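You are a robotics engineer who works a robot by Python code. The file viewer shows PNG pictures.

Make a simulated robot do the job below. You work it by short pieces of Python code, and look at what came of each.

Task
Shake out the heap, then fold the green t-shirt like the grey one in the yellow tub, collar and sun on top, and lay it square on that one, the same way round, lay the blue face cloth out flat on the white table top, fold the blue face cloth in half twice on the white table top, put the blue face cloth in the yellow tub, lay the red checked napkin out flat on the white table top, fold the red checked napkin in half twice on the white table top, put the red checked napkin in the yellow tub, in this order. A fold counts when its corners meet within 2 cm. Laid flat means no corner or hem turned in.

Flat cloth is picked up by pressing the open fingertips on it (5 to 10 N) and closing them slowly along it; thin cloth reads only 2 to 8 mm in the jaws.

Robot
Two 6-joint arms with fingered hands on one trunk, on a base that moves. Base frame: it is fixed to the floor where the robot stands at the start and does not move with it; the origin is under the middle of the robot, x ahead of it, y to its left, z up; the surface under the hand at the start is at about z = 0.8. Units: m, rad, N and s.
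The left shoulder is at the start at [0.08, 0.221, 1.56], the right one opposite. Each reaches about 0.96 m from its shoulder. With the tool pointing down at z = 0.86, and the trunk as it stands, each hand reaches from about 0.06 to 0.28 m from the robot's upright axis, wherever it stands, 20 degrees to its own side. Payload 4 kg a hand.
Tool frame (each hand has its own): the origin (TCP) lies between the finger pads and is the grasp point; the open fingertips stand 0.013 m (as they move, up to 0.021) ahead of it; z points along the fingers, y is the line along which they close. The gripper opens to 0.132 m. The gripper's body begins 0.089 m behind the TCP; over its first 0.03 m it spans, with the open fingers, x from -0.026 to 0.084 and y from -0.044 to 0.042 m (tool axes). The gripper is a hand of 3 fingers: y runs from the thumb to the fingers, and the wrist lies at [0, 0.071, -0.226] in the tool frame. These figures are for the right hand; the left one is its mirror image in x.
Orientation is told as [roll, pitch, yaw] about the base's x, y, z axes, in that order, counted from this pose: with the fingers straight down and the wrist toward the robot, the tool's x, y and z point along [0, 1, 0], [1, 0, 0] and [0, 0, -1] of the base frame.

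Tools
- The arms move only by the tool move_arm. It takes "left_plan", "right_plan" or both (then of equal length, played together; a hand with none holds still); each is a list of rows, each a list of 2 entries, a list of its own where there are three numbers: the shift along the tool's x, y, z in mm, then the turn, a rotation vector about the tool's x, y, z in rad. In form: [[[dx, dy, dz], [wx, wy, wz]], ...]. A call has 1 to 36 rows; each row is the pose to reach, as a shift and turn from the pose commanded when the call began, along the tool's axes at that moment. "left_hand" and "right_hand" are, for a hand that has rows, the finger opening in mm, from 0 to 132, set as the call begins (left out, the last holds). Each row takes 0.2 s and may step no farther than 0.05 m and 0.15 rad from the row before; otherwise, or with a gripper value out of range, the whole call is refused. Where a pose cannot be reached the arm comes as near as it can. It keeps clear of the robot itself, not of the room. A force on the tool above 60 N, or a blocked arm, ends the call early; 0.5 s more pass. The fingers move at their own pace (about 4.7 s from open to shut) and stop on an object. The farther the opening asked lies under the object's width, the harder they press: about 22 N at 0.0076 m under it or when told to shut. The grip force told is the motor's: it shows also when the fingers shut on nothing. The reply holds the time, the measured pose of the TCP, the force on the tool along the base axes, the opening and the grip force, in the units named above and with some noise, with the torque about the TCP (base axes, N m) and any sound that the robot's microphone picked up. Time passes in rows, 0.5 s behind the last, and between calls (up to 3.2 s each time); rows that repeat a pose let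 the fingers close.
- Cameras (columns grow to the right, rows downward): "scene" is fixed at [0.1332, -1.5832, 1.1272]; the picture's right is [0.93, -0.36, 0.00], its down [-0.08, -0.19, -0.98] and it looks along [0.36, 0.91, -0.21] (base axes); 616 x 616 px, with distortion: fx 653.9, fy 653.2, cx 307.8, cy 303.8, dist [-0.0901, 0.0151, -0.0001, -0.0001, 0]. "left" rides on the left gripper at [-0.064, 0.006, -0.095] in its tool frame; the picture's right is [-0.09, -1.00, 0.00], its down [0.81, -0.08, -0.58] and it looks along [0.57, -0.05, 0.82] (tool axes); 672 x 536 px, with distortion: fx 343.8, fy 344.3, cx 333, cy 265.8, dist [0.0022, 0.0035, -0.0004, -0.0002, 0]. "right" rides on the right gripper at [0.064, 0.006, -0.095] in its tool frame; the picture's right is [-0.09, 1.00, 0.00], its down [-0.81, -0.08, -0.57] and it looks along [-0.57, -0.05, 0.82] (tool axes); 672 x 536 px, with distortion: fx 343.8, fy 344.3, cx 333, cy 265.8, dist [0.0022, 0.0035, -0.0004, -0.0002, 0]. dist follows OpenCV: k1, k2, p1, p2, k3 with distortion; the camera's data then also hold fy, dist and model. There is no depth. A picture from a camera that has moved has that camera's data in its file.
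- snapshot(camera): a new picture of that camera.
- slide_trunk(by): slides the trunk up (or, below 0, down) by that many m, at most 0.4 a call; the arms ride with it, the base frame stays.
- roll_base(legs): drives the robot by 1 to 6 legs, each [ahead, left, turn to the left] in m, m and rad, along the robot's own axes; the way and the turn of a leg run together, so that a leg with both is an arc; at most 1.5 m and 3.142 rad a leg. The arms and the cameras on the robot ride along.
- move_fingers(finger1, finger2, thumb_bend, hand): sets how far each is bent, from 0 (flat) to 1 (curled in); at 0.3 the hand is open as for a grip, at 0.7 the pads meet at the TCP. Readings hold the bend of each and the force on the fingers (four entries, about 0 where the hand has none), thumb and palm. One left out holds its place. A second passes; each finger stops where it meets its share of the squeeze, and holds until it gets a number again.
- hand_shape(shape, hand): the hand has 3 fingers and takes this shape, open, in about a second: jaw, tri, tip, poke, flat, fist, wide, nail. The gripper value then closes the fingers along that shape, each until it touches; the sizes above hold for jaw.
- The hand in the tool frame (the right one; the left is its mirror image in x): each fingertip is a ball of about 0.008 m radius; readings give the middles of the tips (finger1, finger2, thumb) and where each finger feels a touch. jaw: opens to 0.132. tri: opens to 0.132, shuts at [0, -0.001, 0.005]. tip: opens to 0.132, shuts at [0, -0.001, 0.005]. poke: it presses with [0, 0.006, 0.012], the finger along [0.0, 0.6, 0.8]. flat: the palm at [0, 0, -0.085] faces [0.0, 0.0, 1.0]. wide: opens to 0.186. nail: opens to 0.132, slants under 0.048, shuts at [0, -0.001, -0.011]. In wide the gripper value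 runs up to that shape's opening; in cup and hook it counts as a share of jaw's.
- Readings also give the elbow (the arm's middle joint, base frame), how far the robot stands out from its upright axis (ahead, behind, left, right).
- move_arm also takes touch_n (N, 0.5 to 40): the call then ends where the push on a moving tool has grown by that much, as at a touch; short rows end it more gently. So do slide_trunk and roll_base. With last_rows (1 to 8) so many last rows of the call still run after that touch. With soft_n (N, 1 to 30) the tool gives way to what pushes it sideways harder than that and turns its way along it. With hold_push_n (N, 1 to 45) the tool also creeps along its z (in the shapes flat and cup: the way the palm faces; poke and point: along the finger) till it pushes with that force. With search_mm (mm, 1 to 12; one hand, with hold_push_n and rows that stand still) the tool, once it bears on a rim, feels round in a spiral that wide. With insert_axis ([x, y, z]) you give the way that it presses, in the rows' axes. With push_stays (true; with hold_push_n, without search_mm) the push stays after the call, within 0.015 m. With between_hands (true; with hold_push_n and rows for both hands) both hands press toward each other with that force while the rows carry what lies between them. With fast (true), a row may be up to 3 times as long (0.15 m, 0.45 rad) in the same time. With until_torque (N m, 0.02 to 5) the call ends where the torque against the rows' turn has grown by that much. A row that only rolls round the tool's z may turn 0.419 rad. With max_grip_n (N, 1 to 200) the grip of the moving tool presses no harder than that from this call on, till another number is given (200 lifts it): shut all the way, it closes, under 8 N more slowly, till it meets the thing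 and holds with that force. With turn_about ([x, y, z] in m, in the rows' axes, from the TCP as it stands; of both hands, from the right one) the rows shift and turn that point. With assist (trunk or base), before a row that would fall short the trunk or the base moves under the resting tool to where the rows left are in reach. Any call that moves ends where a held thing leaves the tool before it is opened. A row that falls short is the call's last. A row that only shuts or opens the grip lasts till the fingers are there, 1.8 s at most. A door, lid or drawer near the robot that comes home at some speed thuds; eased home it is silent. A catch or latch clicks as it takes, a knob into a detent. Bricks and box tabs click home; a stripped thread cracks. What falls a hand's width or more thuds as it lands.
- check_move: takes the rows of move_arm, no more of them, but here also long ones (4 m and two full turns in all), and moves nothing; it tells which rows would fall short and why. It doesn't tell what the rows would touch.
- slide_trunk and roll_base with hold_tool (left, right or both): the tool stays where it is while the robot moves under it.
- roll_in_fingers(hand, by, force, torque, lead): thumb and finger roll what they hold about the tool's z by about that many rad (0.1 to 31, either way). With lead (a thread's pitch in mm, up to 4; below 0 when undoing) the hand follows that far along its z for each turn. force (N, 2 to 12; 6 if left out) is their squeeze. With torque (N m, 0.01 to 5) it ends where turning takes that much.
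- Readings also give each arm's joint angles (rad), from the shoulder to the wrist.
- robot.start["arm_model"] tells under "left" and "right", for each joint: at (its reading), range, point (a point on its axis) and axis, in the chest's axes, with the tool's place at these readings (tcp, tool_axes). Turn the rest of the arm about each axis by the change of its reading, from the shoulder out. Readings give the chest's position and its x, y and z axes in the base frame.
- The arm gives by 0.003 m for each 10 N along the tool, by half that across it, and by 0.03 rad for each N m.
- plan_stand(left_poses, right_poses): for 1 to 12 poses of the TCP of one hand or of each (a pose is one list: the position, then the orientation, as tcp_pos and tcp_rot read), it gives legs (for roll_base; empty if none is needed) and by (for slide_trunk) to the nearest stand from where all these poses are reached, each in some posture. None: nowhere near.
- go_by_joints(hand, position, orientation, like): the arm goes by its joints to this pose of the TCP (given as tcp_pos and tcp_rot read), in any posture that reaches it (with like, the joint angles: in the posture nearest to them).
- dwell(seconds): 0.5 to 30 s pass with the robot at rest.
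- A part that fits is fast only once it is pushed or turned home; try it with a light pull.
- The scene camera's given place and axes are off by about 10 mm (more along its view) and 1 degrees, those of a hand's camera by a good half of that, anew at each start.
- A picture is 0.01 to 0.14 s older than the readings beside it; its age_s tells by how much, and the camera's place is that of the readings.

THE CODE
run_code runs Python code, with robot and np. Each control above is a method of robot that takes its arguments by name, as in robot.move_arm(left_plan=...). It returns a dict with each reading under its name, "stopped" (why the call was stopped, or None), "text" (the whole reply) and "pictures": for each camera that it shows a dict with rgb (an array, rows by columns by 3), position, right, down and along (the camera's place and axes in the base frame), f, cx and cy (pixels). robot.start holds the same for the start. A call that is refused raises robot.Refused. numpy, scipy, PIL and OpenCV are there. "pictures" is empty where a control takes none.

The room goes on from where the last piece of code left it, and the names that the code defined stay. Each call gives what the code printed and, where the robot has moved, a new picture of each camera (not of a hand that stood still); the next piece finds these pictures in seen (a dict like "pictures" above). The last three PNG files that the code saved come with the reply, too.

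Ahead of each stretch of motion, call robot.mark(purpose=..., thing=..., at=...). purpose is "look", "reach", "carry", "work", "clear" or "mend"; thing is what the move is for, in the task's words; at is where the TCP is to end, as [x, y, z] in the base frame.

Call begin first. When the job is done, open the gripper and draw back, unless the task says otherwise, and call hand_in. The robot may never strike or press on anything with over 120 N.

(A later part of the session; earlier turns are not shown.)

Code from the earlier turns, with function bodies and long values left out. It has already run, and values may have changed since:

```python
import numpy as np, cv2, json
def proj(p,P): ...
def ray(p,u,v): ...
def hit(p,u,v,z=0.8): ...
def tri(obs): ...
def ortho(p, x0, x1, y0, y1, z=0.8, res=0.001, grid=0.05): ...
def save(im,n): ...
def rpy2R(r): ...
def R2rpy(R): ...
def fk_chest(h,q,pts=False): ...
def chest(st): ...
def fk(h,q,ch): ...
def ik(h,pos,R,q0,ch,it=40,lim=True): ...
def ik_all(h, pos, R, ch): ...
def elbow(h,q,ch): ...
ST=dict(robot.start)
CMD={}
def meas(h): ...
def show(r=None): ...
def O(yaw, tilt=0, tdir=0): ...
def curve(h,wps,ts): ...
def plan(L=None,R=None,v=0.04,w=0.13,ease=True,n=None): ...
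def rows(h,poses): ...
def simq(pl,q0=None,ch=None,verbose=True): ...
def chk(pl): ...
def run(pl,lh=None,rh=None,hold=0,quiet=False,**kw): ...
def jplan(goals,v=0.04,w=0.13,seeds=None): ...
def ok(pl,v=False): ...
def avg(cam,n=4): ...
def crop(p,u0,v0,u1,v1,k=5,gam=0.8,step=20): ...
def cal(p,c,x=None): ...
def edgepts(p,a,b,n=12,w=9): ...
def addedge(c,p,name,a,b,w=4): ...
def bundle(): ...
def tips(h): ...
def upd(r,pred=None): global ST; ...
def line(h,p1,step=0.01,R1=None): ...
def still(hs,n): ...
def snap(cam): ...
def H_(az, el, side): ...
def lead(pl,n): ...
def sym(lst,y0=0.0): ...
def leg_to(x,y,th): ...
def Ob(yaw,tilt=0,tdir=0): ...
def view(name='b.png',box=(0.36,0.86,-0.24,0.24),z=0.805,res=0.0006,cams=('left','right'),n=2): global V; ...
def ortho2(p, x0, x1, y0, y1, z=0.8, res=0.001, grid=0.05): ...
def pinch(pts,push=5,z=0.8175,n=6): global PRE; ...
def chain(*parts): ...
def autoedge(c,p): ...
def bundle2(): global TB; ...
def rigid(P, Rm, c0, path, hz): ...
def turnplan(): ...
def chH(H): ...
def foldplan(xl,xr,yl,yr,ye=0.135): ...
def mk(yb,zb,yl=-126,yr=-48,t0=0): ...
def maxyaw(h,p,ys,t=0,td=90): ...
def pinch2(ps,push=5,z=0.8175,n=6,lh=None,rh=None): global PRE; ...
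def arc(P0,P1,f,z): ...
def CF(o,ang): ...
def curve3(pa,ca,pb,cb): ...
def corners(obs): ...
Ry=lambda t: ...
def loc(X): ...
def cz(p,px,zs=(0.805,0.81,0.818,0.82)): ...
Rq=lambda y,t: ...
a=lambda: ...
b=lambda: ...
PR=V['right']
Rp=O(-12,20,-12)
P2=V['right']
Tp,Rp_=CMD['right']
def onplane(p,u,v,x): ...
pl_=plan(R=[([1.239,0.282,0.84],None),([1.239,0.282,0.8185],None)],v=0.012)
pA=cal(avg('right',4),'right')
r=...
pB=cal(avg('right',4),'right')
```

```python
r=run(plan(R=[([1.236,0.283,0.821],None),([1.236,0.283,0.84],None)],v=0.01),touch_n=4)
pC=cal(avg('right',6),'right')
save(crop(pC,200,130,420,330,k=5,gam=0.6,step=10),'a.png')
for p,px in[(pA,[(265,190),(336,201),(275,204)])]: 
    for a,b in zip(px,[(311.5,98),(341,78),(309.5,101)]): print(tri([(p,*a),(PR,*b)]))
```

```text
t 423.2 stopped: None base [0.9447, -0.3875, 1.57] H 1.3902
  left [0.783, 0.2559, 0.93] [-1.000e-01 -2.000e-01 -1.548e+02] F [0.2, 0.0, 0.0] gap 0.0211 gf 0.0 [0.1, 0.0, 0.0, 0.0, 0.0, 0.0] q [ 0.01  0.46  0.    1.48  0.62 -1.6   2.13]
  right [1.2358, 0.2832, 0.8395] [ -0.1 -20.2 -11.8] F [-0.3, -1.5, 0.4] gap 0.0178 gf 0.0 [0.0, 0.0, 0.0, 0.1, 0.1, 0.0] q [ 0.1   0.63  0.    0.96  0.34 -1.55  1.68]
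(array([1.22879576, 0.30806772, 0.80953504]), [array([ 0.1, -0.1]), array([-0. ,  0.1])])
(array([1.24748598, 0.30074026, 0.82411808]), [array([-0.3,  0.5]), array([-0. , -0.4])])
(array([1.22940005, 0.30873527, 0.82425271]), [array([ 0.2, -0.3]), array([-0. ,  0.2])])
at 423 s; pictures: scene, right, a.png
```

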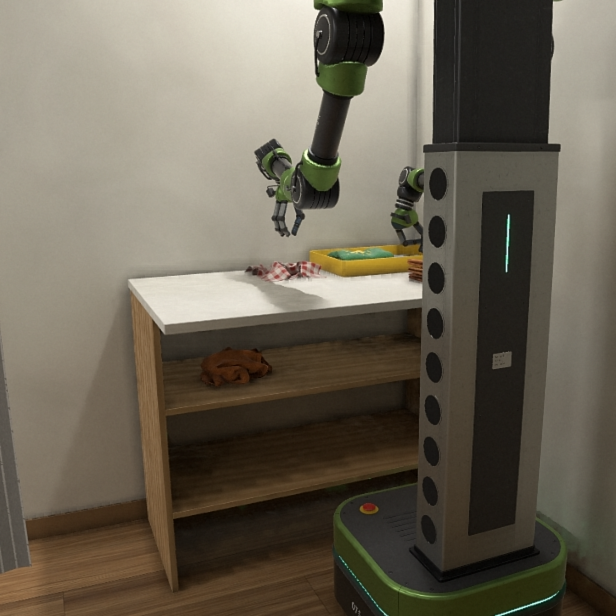

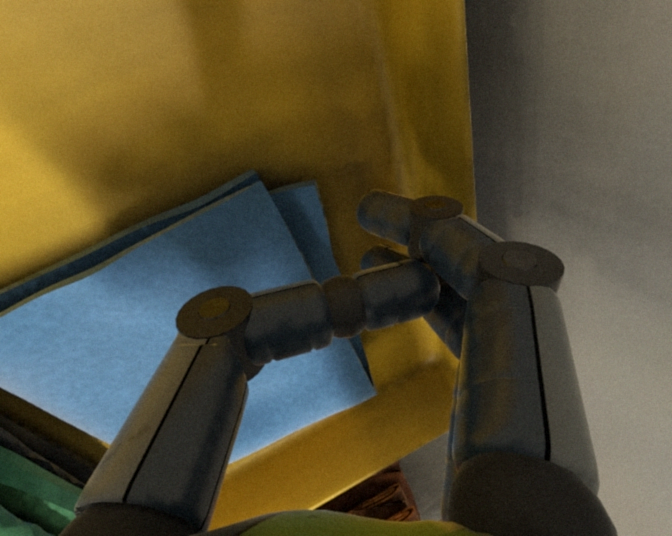

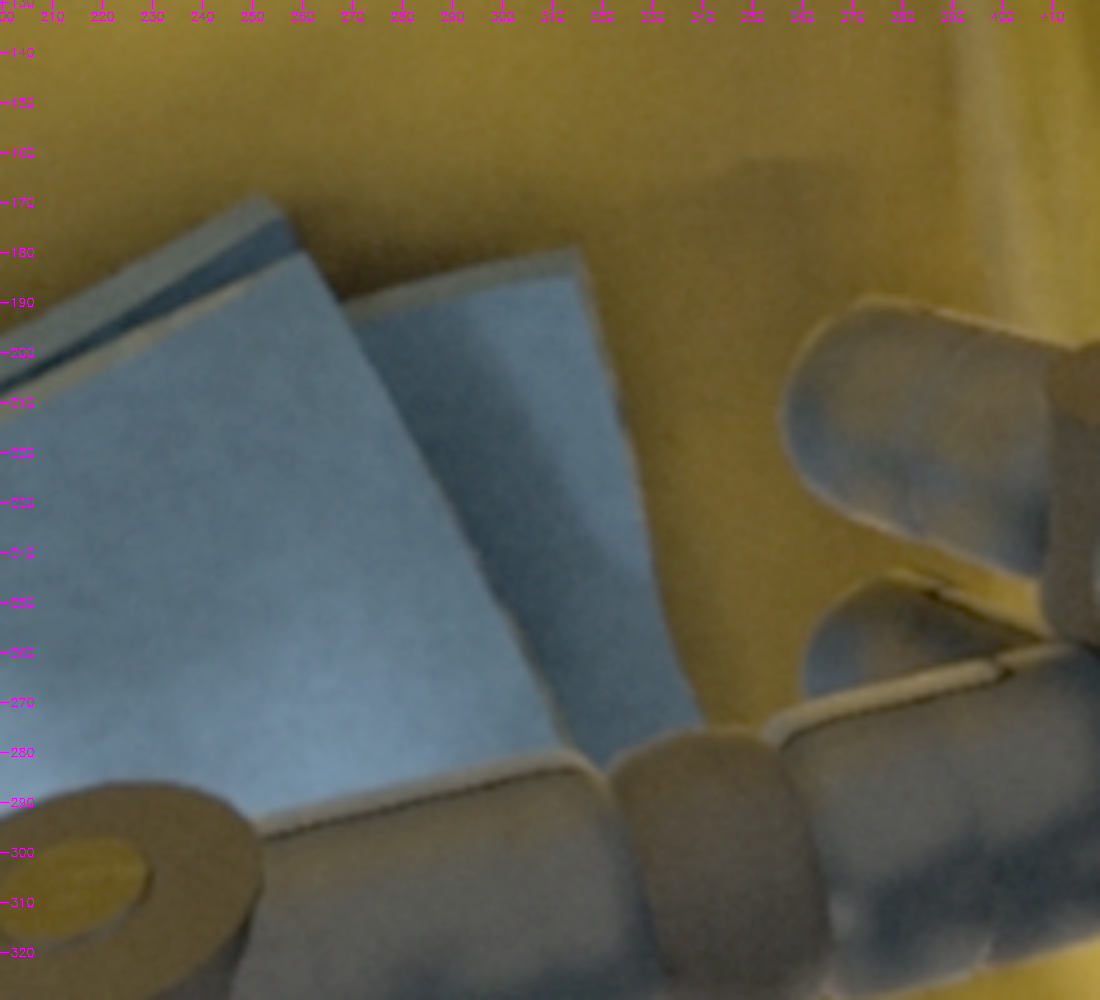

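```python
X=np.array([hit(pC,253,171,0.8095),hit(pC,314.5,182,0.8245),hit(pC,259.5,181,0.8243)]);print(X.round(4),(np.linalg.norm(X[:,None,:2]-X[None,:,:2],axis=2)*1000).round(1))
def parts(T,R,g=0.03):
    pts={'thumb':[0,-g/2-0.009,0.004],'f1':[0.012,g/2+0.008,0.005],'f2':[-0.012,g/2+0.008,0.005],'tknuck':[0,-0.045-g/3,-0.048],'cam':[0.084,0.006,-0.10],'wrist':[0,0.071,-0.226]}
    return {k:(T+R@np.array(v)).round(3) for k,v in pts.items()}
for yaw in(-70,-75,-80):
    Rf=O(yaw,32,-50);T=np.array([1.238,0.293,0.8135])-Rf@np.array([0,-0.024,0.004])
    q,ep,er=ik('right',T,Rf,ST['right_joint angles'],chest(ST),it=200);print(yaw,T.round(3),round(ep,4),q.round(2),parts(T,Rf))
print(parts(*CMD['right']),ST['stands out'])
view(box=(1.05,1.32,0.15,0.40),z=0.817,res=0.0004,cams=('right',),n=4)
```

```text
[[1.2254 0.3096 0.8095]
 [1.2439 0.3019 0.8245]
 [1.2256 0.3105 0.8243]] [[ 0.  20.1  0.9]
 [20.1  0.  20.2]
 [ 0.9 20.2  0. ]]
-70 [1.243 0.275 0.829] 0.0 [ 0.03  0.76  0.    0.66 -0.1  -1.19  2.73] {'thumb': array([1.238, 0.293, 0.814]), 'f1': array([1.261, 0.258, 0.838]), 'f2': array([1.239, 0.249, 0.834]), 'tknuck': array([1.213, 0.34 , 0.842]), 'cam': array([1.286, 0.342, 0.932]), 'wrist': array([1.183, 0.307, 1.056])}
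-75 [1.241 0.274 0.828] 0.0 [ 0.02  0.75  0.    0.68 -0.16 -1.18  2.83] {'thumb': array([1.238, 0.293, 0.814]), 'f1': array([1.257, 0.256, 0.838]), 'f2': array([1.235, 0.248, 0.833]), 'tknuck': array([1.215, 0.341, 0.843]), 'cam': array([1.285, 0.335, 0.935]), 'wrist': array([1.176, 0.305, 1.054])}
-80 [1.239 0.273 0.828] 0.0 [ 0.    0.74  0.    0.69 -0.22 -1.17  2.93] {'thumb': array([1.238, 0.293, 0.814]), 'f1': array([1.254, 0.254, 0.837]), 'f2': array([1.231, 0.248, 0.831]), 'tknuck': array([1.218, 0.342, 0.843]), 'cam': array([1.284, 0.328, 0.938]), 'wrist': array([1.168, 0.302, 1.052])}
{'thumb': array([1.215, 0.288, 0.827]), 'f1': array([1.261, 0.29 , 0.843]), 'f2': array([1.256, 0.267, 0.843]), 'tknuck': array([1.169, 0.297, 0.866]), 'cam': array([1.225, 0.372, 0.935]), 'wrist': array([1.225, 0.286, 1.076])} [0.77, 0.29, 0.29, 0.34]
at 423 s; pictures: b.png
```

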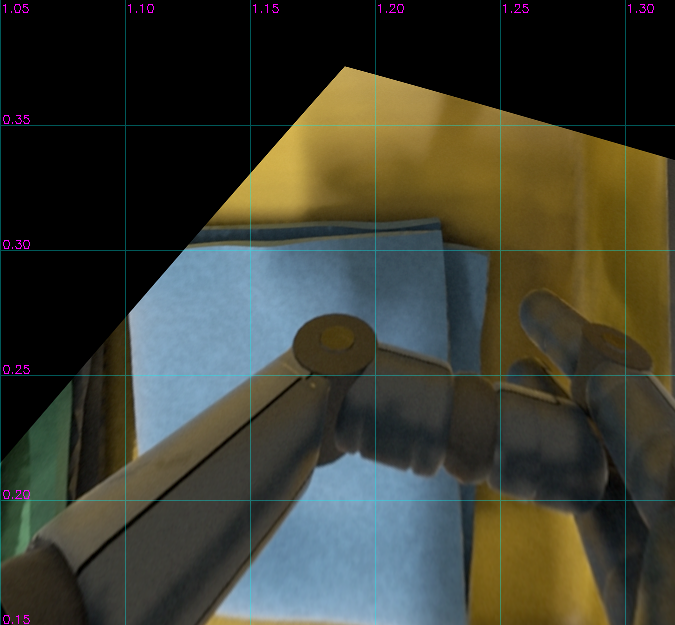

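```python
Rf=O(-78,32,-50);TH=lambda p,g=0.03,R=None:np.array(p)-(Rf if R is None else R)@np.array([0,-g/2-0.009,0.004])
robot.mark(purpose='mend',thing='blue face cloth, top half overshoots',at=list(TH([1.212,0.292,0.8245])))
pl_=plan(R=[([1.228,0.285,0.88],O(-25,22,-20)),([1.232,0.295,0.885],O(-62,30,-43)),(TH([1.238,0.319,0.85]),Rf),(TH([1.238,0.319,0.8155]),Rf)],v=0.016,w=0.12)
if ok(pl_,True):
    r=run(pl_,rh=30);print(ST['right_fingertips'],ST['stands out'])
    pD=cal(avg('right',4),'right');save(crop(pD,150,130,450,330,k=4,gam=0.6),'a.png')
    print([proj(pD,x).round(0) for x in X])
```

```text
right 15 rows err 0.0010 0.002 elbow z 1.11 jump 0.15 qmin [ 0.01  0.64  0.    0.21 -0.22 -1.56  1.7 ] qmax [ 0.09  0.99  0.    1.05  0.34 -0.95  2.94]
t 426.9 stopped: None base [0.9447, -0.3875, 1.57] H 1.3902
  left [0.7829, 0.2558, 0.93] [-1.000e-01 -2.000e-01 -1.548e+02] F [0.1, 0.2, 0.0] gap 0.0211 gf 0.0 [0.1, 0.0, 0.1, 0.0, 0.1, 0.0] q [ 0.01  0.45  0.    1.49  0.62 -1.6   2.13]
  right [1.24, 0.3018, 0.8297] [ 16.3 -27.9 -82.1] F [-1.1, -1.0, 1.7] gap 0.031 gf 0.1 [0.0, 0.0, 0.1, 0.0, 0.5, 0.0] q [ 0.01  0.92  0.    0.36 -0.21 -1.02  2.92]
[[0.0119, 0.0232, 0.0045], [-0.0119, 0.0224, 0.005], [-0.0002, -0.0239, 0.0041]] [0.79, 0.29, 0.29, 0.34]
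[array([285., 274.]), array([317., 235.]), array([295., 284.])]
at 427 s; pictures: scene, right, a.png
```

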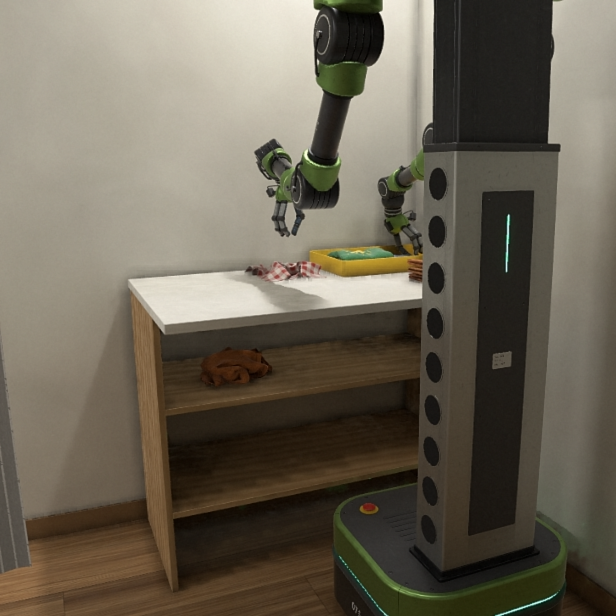

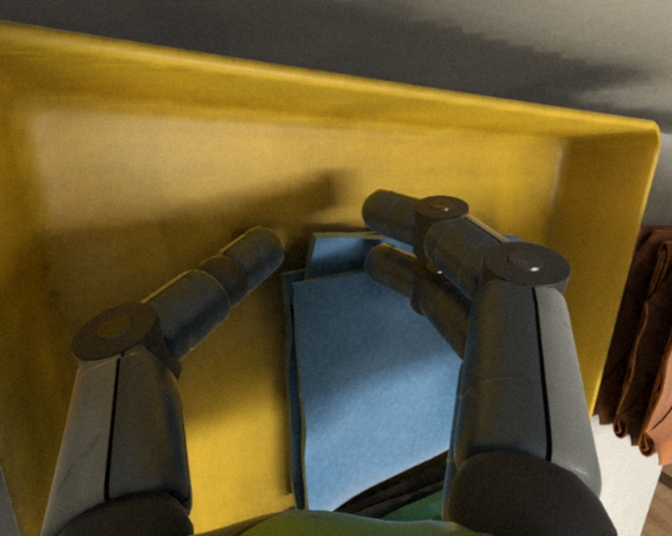

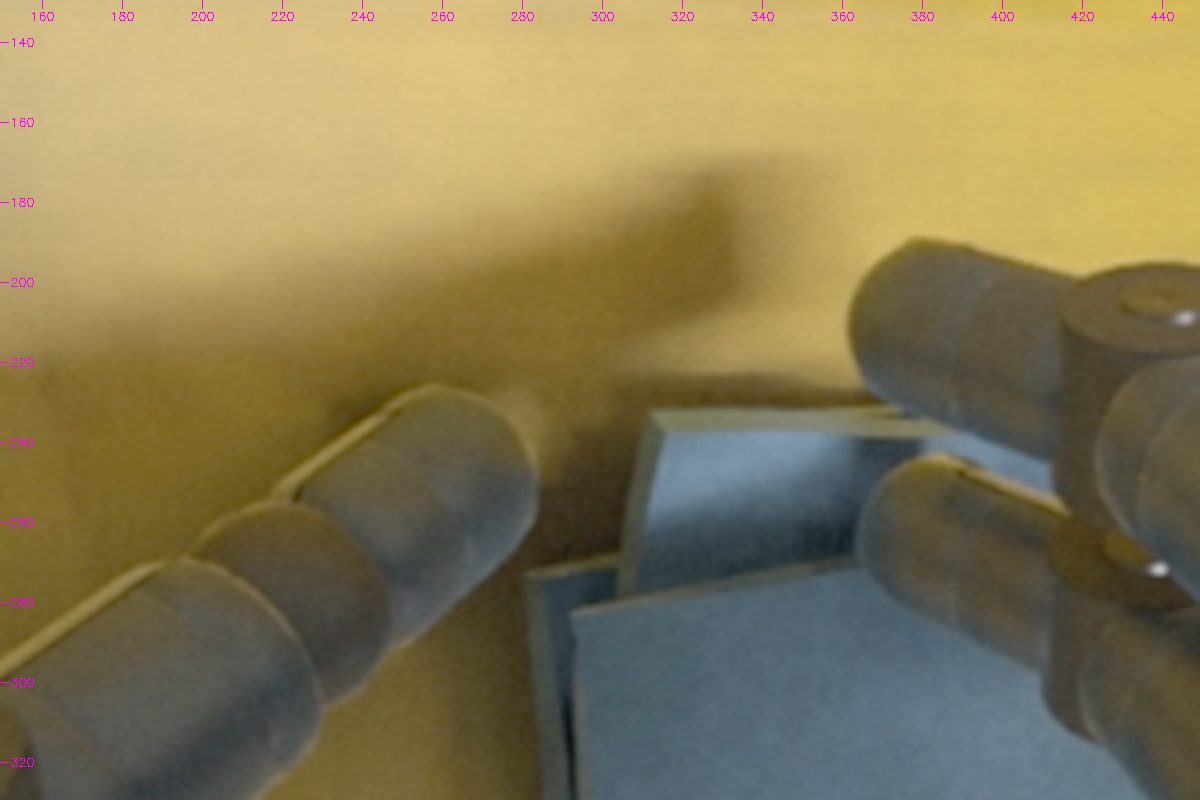

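```python
pl_=plan(R=[(TH([1.238,0.295,0.8155]),Rf),(TH([1.236,0.291,0.8245]),Rf),(TH([1.213,0.291,0.8255]),Rf)],v=0.007)
r=run(pl_)
pD=cal(avg('right',4),'right');save(crop(pD,150,130,450,400,k=4,gam=0.6),'a.png')
```

```text
t 430.2 stopped: None base [0.9447, -0.3875, 1.57] H 1.3902
  left [0.7828, 0.256, 0.9299] [-1.000e-01 -2.000e-01 -1.548e+02] F [0.2, 0.1, 0.1] gap 0.0211 gf 0.1 [0.0, 0.1, 0.1, 0.0, 0.1, 0.0] q [ 0.01  0.46  0.    1.48  0.62 -1.6   2.13]
  right [1.2141, 0.2686, 0.841] [ 16.2 -27.9 -82. ] F [-1.2, -1.4, 0.7] gap 0.0319 gf 0.2 [0.1, 0.1, 0.0, 0.0, 0.1, 0.0] q [-0.03  0.68  0.    0.85 -0.2  -1.27  2.91]
at 430 s; pictures: scene, right, a.png
```

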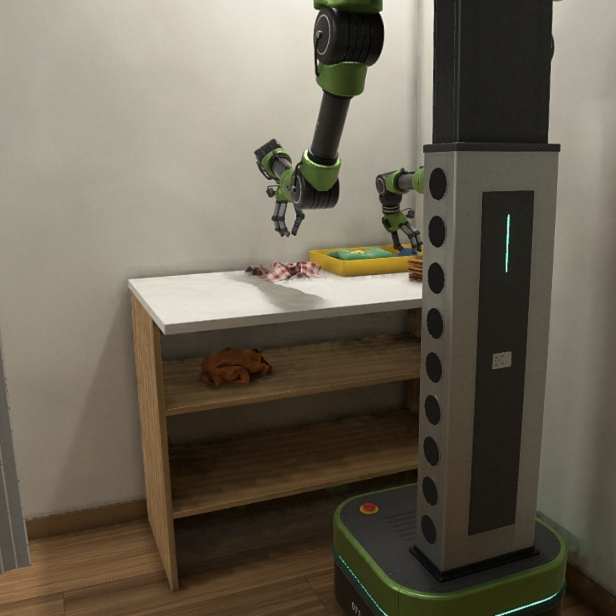

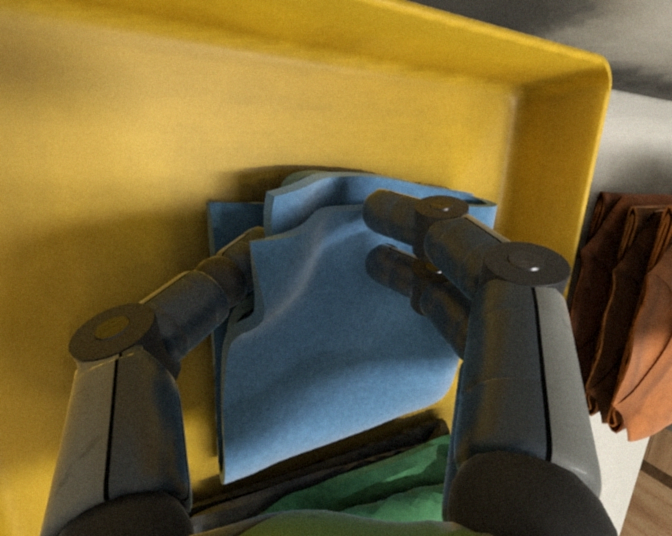

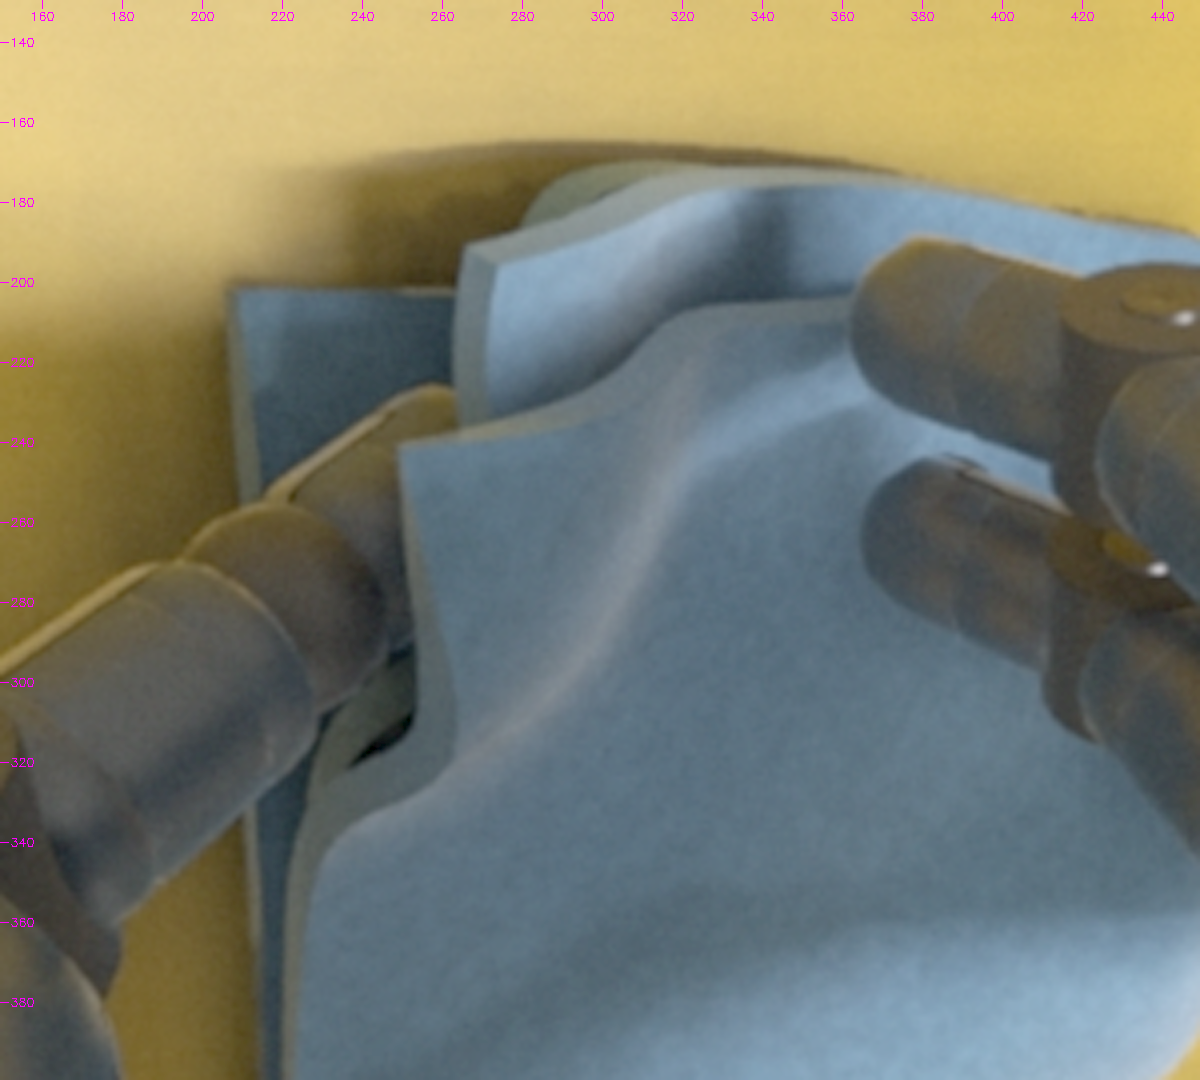

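```python
show()
import inspect
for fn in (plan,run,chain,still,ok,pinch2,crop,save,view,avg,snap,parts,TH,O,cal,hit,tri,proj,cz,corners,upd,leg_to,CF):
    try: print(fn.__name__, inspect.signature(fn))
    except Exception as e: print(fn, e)
p=avg('right',4)
print(type(p), p.keys() if hasattr(p,'keys') else None)
from PIL import Image
Image.fromarray(p['rgb'].astype(np.uint8)).resize((1344,1072),Image.LANCZOS).save('a.png')
```

```text
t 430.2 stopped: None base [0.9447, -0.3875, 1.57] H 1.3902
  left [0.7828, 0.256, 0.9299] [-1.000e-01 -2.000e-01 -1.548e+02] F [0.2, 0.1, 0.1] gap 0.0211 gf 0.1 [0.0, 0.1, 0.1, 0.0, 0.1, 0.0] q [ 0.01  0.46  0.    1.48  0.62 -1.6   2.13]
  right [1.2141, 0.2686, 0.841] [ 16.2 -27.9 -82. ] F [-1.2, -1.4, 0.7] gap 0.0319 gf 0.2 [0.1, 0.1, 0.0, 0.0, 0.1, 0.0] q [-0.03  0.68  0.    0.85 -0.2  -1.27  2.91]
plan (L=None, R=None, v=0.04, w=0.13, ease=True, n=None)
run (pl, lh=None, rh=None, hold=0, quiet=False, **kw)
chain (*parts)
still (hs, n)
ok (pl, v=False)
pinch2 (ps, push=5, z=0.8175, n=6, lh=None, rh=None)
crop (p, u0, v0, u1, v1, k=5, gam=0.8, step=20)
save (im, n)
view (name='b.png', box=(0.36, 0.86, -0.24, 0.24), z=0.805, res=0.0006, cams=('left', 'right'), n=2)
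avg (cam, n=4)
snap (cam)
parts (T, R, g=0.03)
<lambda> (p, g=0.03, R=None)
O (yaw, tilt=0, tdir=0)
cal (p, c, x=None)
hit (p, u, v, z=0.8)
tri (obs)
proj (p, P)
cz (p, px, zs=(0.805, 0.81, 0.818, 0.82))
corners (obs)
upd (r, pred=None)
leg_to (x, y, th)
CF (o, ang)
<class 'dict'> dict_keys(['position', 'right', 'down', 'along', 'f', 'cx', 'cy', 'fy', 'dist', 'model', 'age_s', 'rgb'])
at 430 s; pictures: a.png
```

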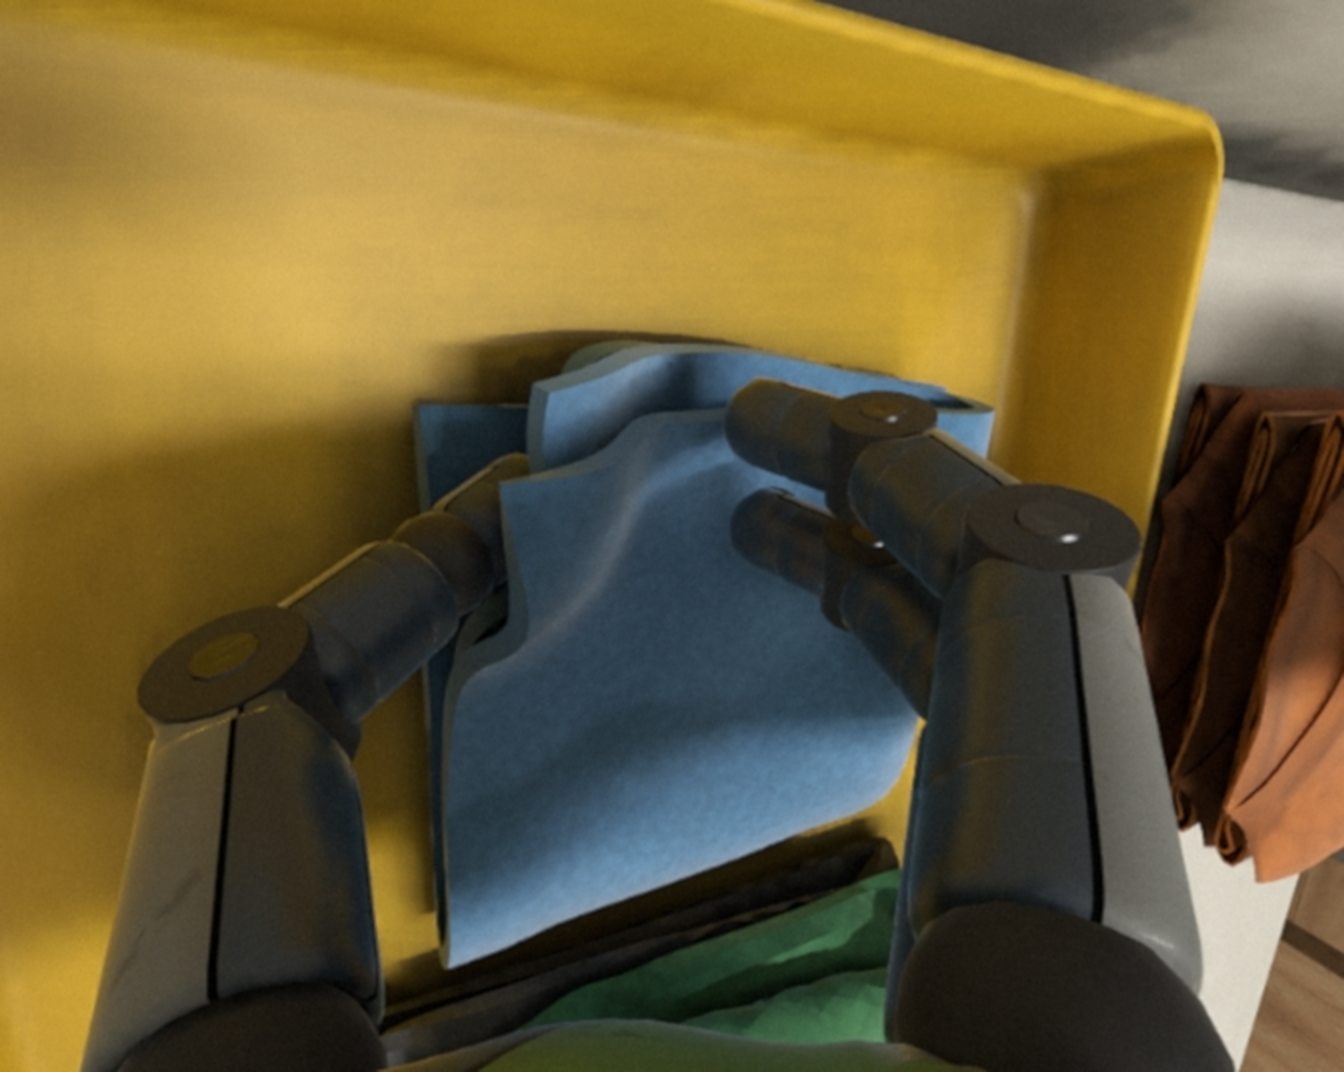

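```python
p=avg('right',8)
save(crop(p,190,150,400,330,k=6,gam=0.6,step=10),'a.png')
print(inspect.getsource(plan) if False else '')
for nm,px in (('c1',(208,202)),('c3',(269,194)),('c4',(250,241)),('l2',(284,182))):
    print(nm); cz(p,px,(0.809,0.82,0.83,0.838,0.845))
print(ST.keys() if hasattr(ST,'keys') else ST)
```

```text
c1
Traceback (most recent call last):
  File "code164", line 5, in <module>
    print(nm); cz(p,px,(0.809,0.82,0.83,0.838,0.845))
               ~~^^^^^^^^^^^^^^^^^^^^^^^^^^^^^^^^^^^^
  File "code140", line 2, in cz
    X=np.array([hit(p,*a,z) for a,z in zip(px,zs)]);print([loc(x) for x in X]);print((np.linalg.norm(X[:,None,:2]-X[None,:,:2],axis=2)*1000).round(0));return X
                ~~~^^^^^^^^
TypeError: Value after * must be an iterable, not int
at 430 s; pictures: a.png
```

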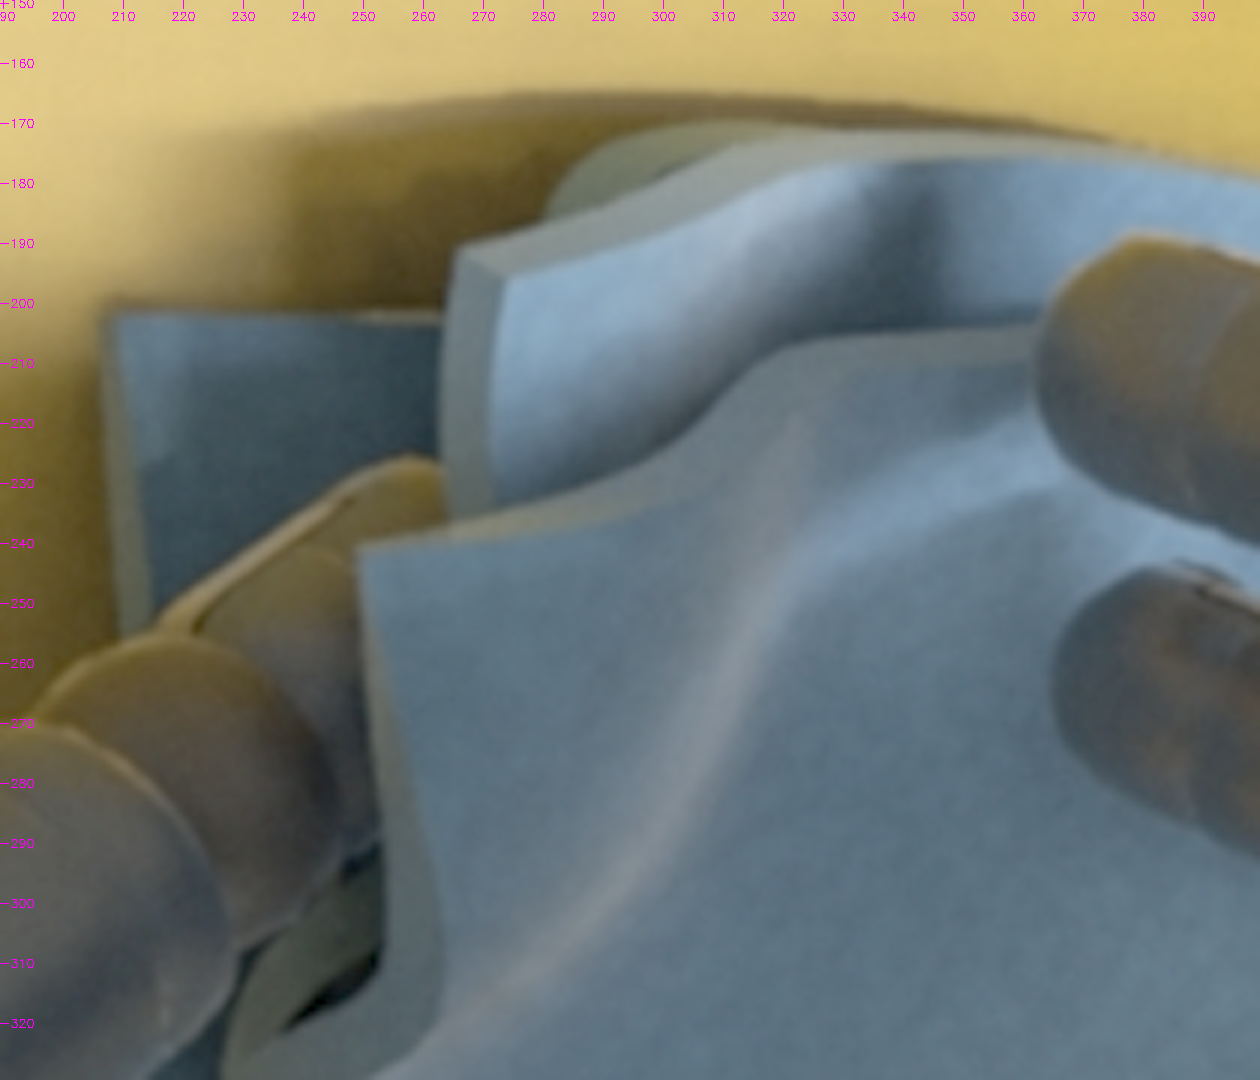

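```python
print(p['position'])
for nm,px in (('c1',(209,202)),('c1e',(262,202)),('c3',(269,194)),('c4',(250,241)),('l2',(284,182)),('l2b',(305,170)),('l3e',(350,174)),('tubeR',(496,204)),('spineFar',(223,483))):
    print(nm,[np.round(hit(p,*px,z)[:2],4).tolist() for z in (0.809,0.82,0.83,0.84)])
print(ST['right']['fingertips'] if 'fingertips' in ST['right'] else list(ST['right'].keys()))
```

```text
[1.2417 0.319  0.9393]
c1 [[1.2297, 0.3032], [1.2307, 0.3045], [1.2316, 0.3057], [1.2326, 0.3069]]
c1e [[1.2296, 0.2841], [1.2306, 0.287], [1.2316, 0.2897], [1.2325, 0.2924]]
c3 [[1.2326, 0.2813], [1.2334, 0.2845], [1.2341, 0.2874], [1.2348, 0.2903]]
c4 [[1.2149, 0.2891], [1.2171, 0.2916], [1.2192, 0.2939], [1.2212, 0.2962]]
l2 [[1.2371, 0.2754], [1.2375, 0.279], [1.2379, 0.2824], [1.2382, 0.2857]]
l2b [[1.2419, 0.2667], [1.2419, 0.2712], [1.2418, 0.2752], [1.2418, 0.2792]]
l3e [[1.2409, 0.2465], [1.241, 0.2526], [1.2411, 0.2582], [1.2411, 0.2638]]
tubeR [[1.2277, 0.1548], [1.2289, 0.1686], [1.23, 0.1812], [1.2311, 0.1938]]
spineFar [[1.1053, 0.3042], [1.1169, 0.3055], [1.1273, 0.3066], [1.1378, 0.3077]]
Traceback (most recent call last):
  File "code165", line 4, in <module>
    print(ST['right']['fingertips'] if 'fingertips' in ST['right'] else list(ST['right'].keys()))
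                                                       ~~^^^^^^^^^
KeyError: 'right'
at 430 s; pictures: none, as the robot has not moved
```

```python
T0=np.array(CMD['right'][0]) if isinstance(CMD['right'],(tuple,list)) else None
print(CMD['right'])
tgt=T0+np.array([0,0.002,0.009])
robot.mark(purpose='mend',thing='blue face cloth',at=tgt.tolist())
pl=plan(R=[(tgt,None)],n=3)
print(ok(pl))
run(pl)
p=avg('right',6)
save(crop(p,190,140,400,330,k=6,gam=0.6,step=10),'a.png')
```

```text
(array([1.2141, 0.2686, 0.841 ]), array([[ 0.93264582,  0.1231417 ,  0.33912813],
       [ 0.26320058, -0.87511934, -0.40606846],
       [ 0.24677362,  0.46797678, -0.84858737]]))
True
t 431.4 stopped: None base [0.9447, -0.3875, 1.57] H 1.3902
  left [0.7829, 0.256, 0.93] [-1.000e-01 -2.000e-01 -1.548e+02] F [0.3, 0.0, 0.0] gap 0.0211 gf 0.0 [0.1, 0.1, 0.0, 0.1, 0.0, 0.1] q [ 0.01  0.46  0.    1.48  0.62 -1.6   2.13]
  right [1.2136, 0.2706, 0.8497] [ 16.2 -27.9 -82. ] F [-1.7, -1.0, 0.8] gap 0.0319 gf 0.0 [0.0, 0.1, 0.0, 0.0, 0.0, 0.0] q [-0.03  0.68  0.    0.87 -0.2  -1.3   2.9 ]
at 431 s; pictures: scene, right, a.png
```

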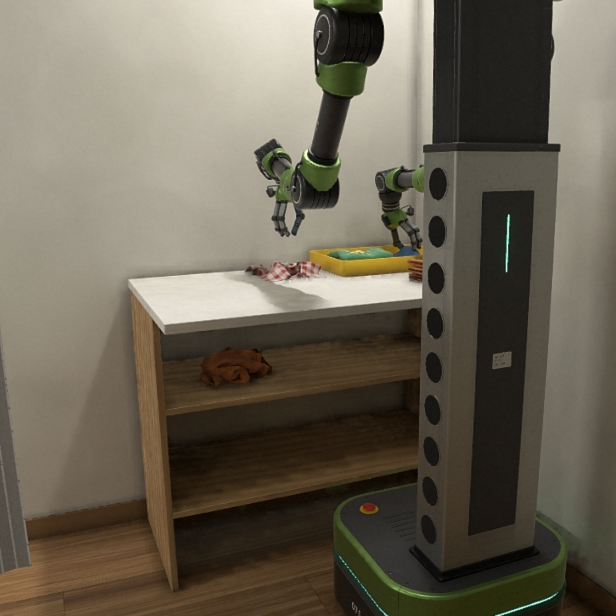

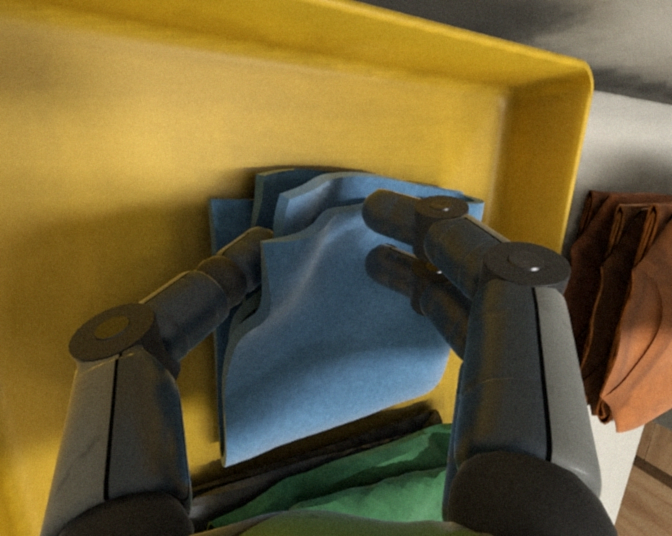

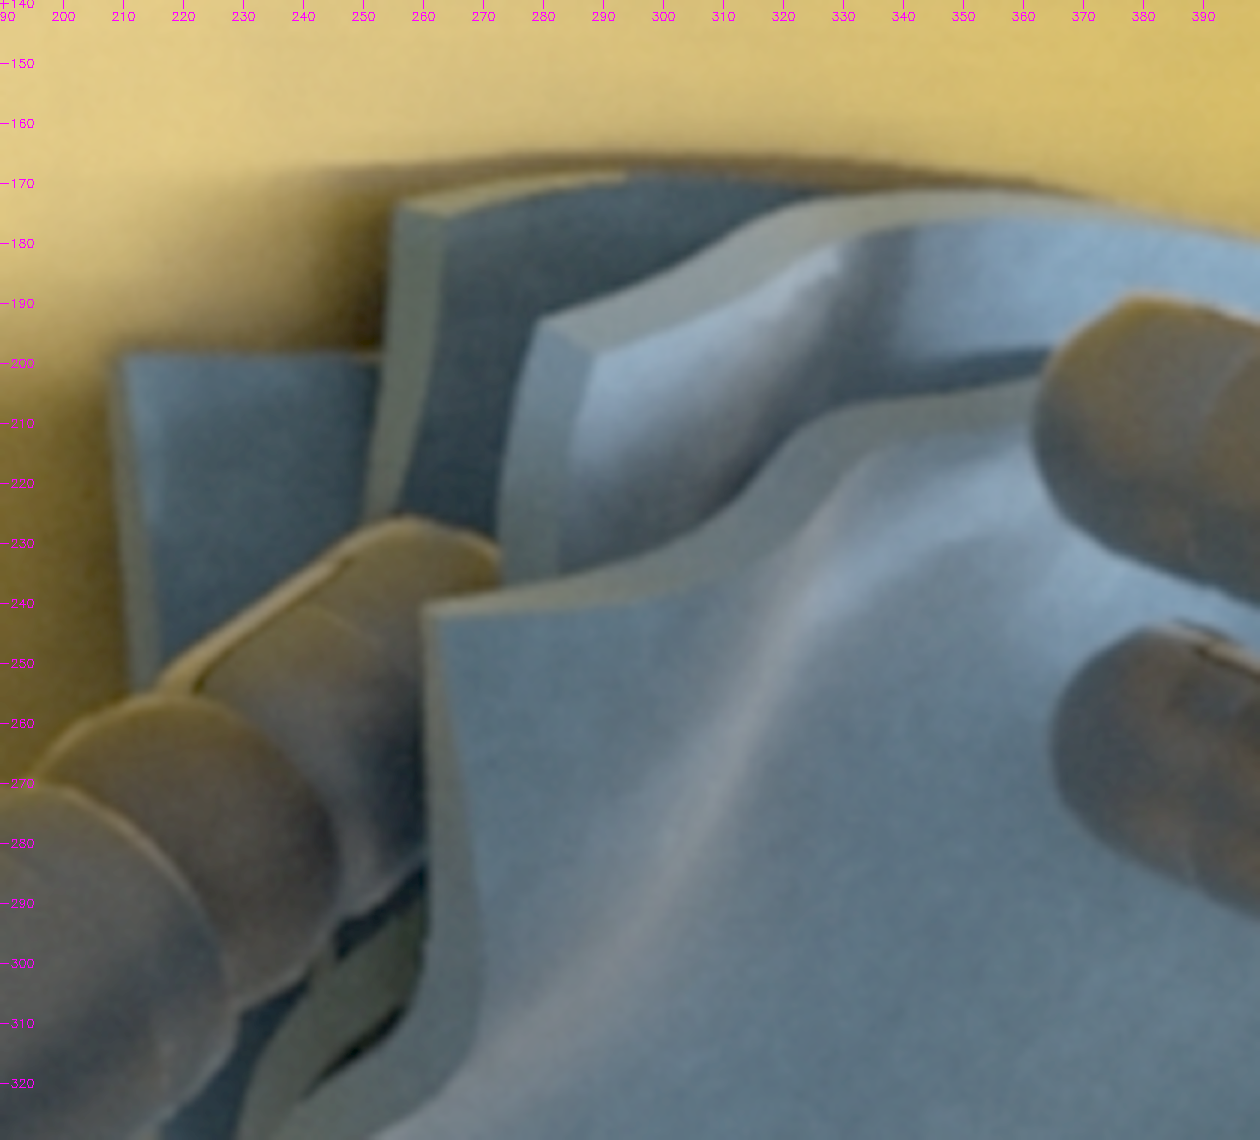

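```python
print(p['position'])
for nm,px in (('c1',(211,199)),('c2',(260,174)),('c3',(284,195)),('c4',(261,241)),('l2e',(300,170)),('l2f',(255,222)),('tubeR',(482,201)),('spineFar',(225,464))):
    print(nm,[np.round(hit(p,*px,z)[:2],4).tolist() for z in (0.809,0.82,0.83,0.84,0.85)])
print(list(ST.keys()))
T,R=CMD['right']
print(parts(T,R,0.03))
```

```text
[1.2413 0.3208 0.9479]
c1 [[1.2296, 0.3032], [1.2305, 0.3046], [1.2314, 0.3059], [1.2322, 0.3071], [1.2331, 0.3084]]
c2 [[1.2393, 0.2842], [1.2395, 0.2871], [1.2396, 0.2898], [1.2398, 0.2924], [1.2399, 0.295]]
c3 [[1.2312, 0.2743], [1.232, 0.278], [1.2327, 0.2814], [1.2335, 0.2847], [1.2342, 0.2881]]
c4 [[1.2124, 0.2844], [1.2147, 0.2873], [1.2168, 0.2899], [1.2189, 0.2925], [1.2209, 0.2951]]
l2e [[1.2414, 0.2674], [1.2414, 0.2716], [1.2414, 0.2755], [1.2414, 0.2793], [1.2414, 0.2831]]
l2f [[1.2204, 0.2867], [1.2221, 0.2894], [1.2236, 0.2918], [1.2251, 0.2943], [1.2266, 0.2968]]
tubeR [[1.2282, 0.1577], [1.2293, 0.1706], [1.2302, 0.1824], [1.2311, 0.1941], [1.2321, 0.2059]]
spineFar [[1.1065, 0.3037], [1.1172, 0.305], [1.1269, 0.3063], [1.1366, 0.3075], [1.1463, 0.3087]]
['stopped', 'text', 't', 'left_tcp_pos', 'left_tcp_rot', 'left_ft_force', 'left_torque', 'left_finger_gap', 'left_finger_force', 'left_shape', 'left_bend', 'left_finger forces', 'left_fingertips', 'left_joint angles', 'left_elbow', 'right_tcp_pos', 'right_tcp_rot', 'right_ft_force', 'right_torque', 'right_finger_gap', 'right_finger_force', 'right_shape', 'right_bend', 'right_finger forces', 'right_fingertips', 'right_joint angles', 'right_elbow', "right joints allow a turn about the tool's z of", 'trunk travel left (down, up)', 'robot x, y, heading', 'stands out', 'chest position', 'chest axes', 'pictures']
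{'thumb': array([1.212, 0.29 , 0.835]), 'f1': array([1.229, 0.252, 0.859]), 'f2': array([1.207, 0.245, 0.853]), 'tknuck': array([1.191, 0.338, 0.865]), 'cam': array([1.259, 0.328, 0.958]), 'wrist': array([1.146, 0.3  , 1.075])}
at 431 s; pictures: none, as the robot has not moved
```

```python
T0=np.array(CMD['right'][0])
a=T0+np.array([-0.008,0.002,-0.001]); b=T0+np.array([-0.013,0.024,0.006])
robot.mark(purpose='mend',thing='blue face cloth',at=b.tolist())
pl=chain(lambda:plan(R=[(a,None)],n=3),lambda:plan(R=[(b,None)],n=5))
print(ok(pl))
run(pl,hold=3)
p2=avg('right',6)
save(crop(p2,220,130,430,320,k=6,gam=0.6,step=10),'a.png')
```

```text
True
t 433.7 stopped: None base [0.9447, -0.3875, 1.57] H 1.3902
  left [0.7828, 0.2559, 0.9299] [-1.000e-01 -2.000e-01 -1.548e+02] F [0.4, 0.1, 0.0] gap 0.0211 gf 0.0 [0.0, 0.0, 0.0, 0.0, 0.0, 0.1] q [ 0.01  0.45  0.    1.48  0.62 -1.6   2.13]
  right [1.2012, 0.2949, 0.8555] [ 16.2 -27.9 -82. ] F [-1.1, -1.3, 0.7] gap 0.0319 gf 0.2 [0.1, 0.0, 0.0, 0.1, 0.1, 0.1] q [-0.05  0.8   0.    0.67 -0.21 -1.23  2.94]
at 434 s; pictures: scene, right, a.png
```

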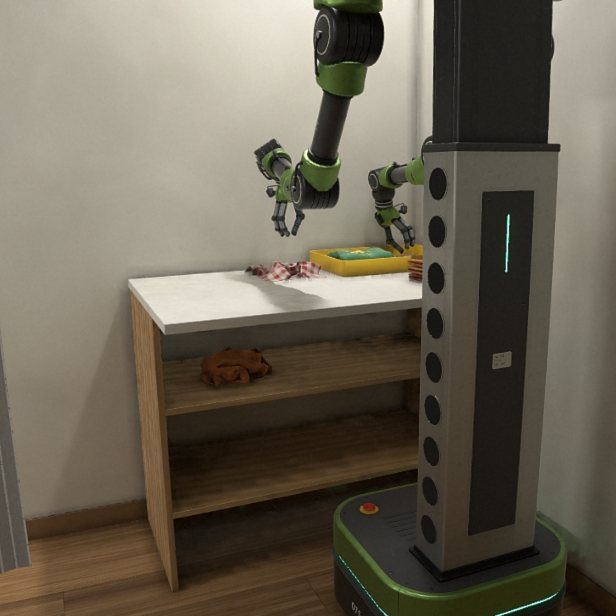

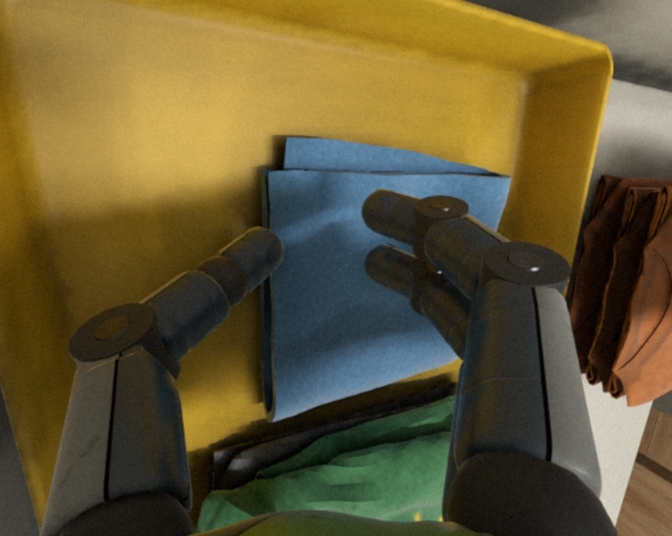

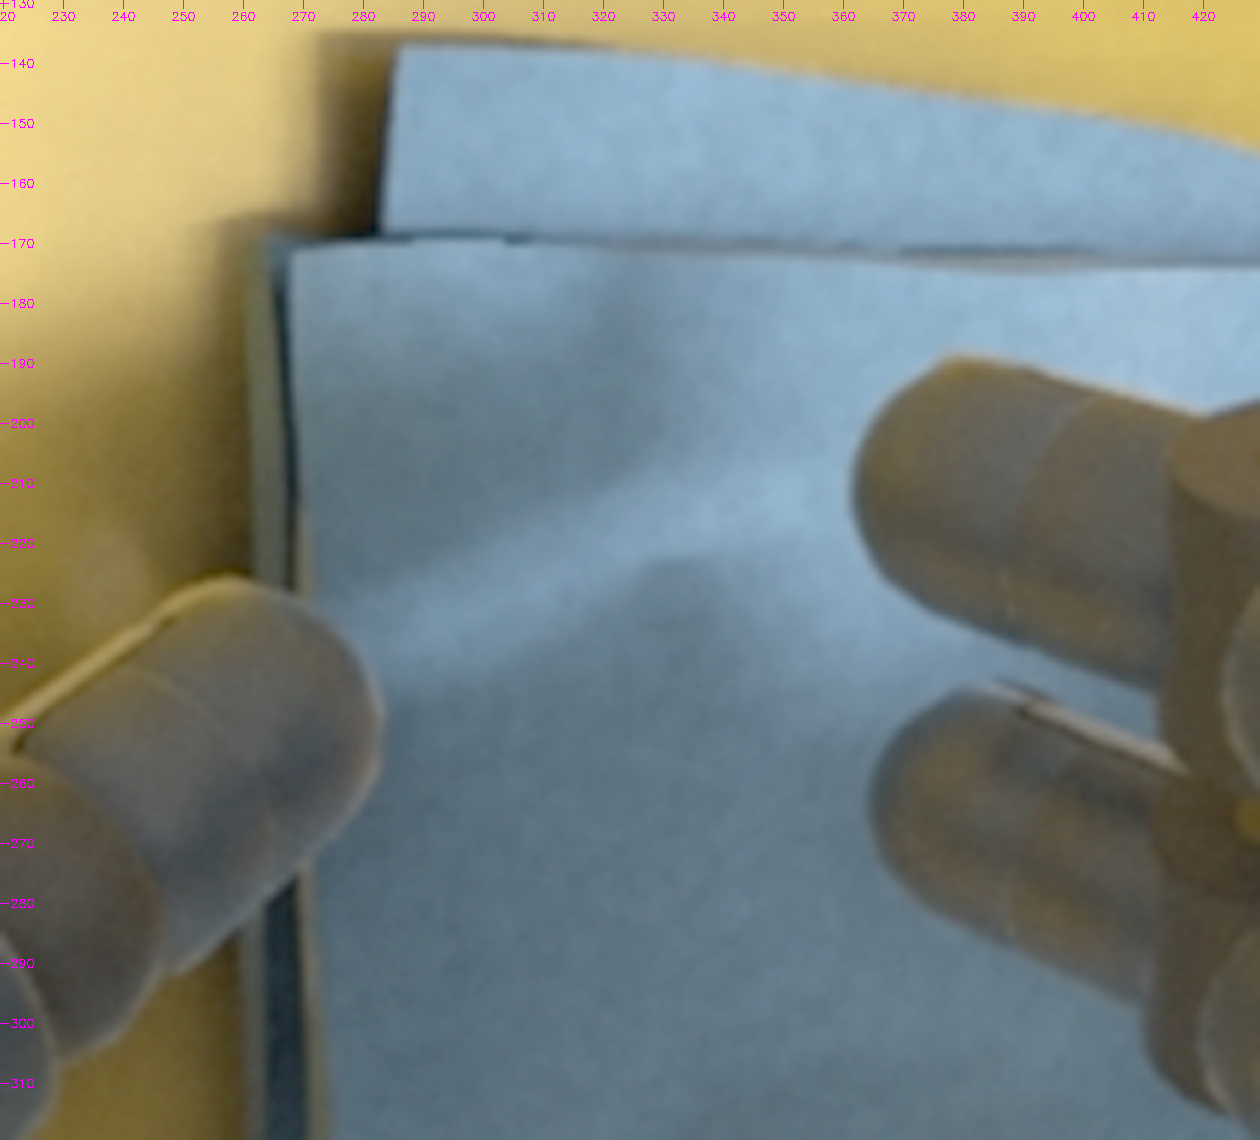

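```python
print(p2['position'])
X={}
for nm,px,z in (('c1',(264,169),0.8095),('c3',(286,137),0.8245),('c4',(268,171),0.825),('tube',(510,178),0.825),('spine',(275,420),0.822)):
    X[nm]=hit(p2,*px,z); print(nm,X[nm].round(4), hit(p2,*px,z+0.005).round(4))
for a,b in (('c1','c3'),('c1','c4'),('c3','c4')): print(a,b,np.linalg.norm((X[a]-X[b])[:2])*1000)
save(crop(p2,240,120,340,200,k=12,gam=0.6,step=10),'a.png')
```

```text
[1.2288 0.3451 0.9538]
c1 [1.2288 0.3053 0.8095] [1.2288 0.3067 0.8145]
c3 [1.2405 0.3009 0.8245] [1.24   0.3026 0.8295]
c4 [1.2281 0.3081 0.825 ] [1.2282 0.3095 0.83  ]
tube [1.2287 0.1749 0.825 ] [1.2287 0.1815 0.83  ]
spine [1.1164 0.3056 0.822 ] [1.1206 0.3071 0.827 ]
c1 c3 12.475069622515345
c1 c4 2.863758927413994
c3 c4 14.267397131367648
at 434 s; pictures: a.png
```

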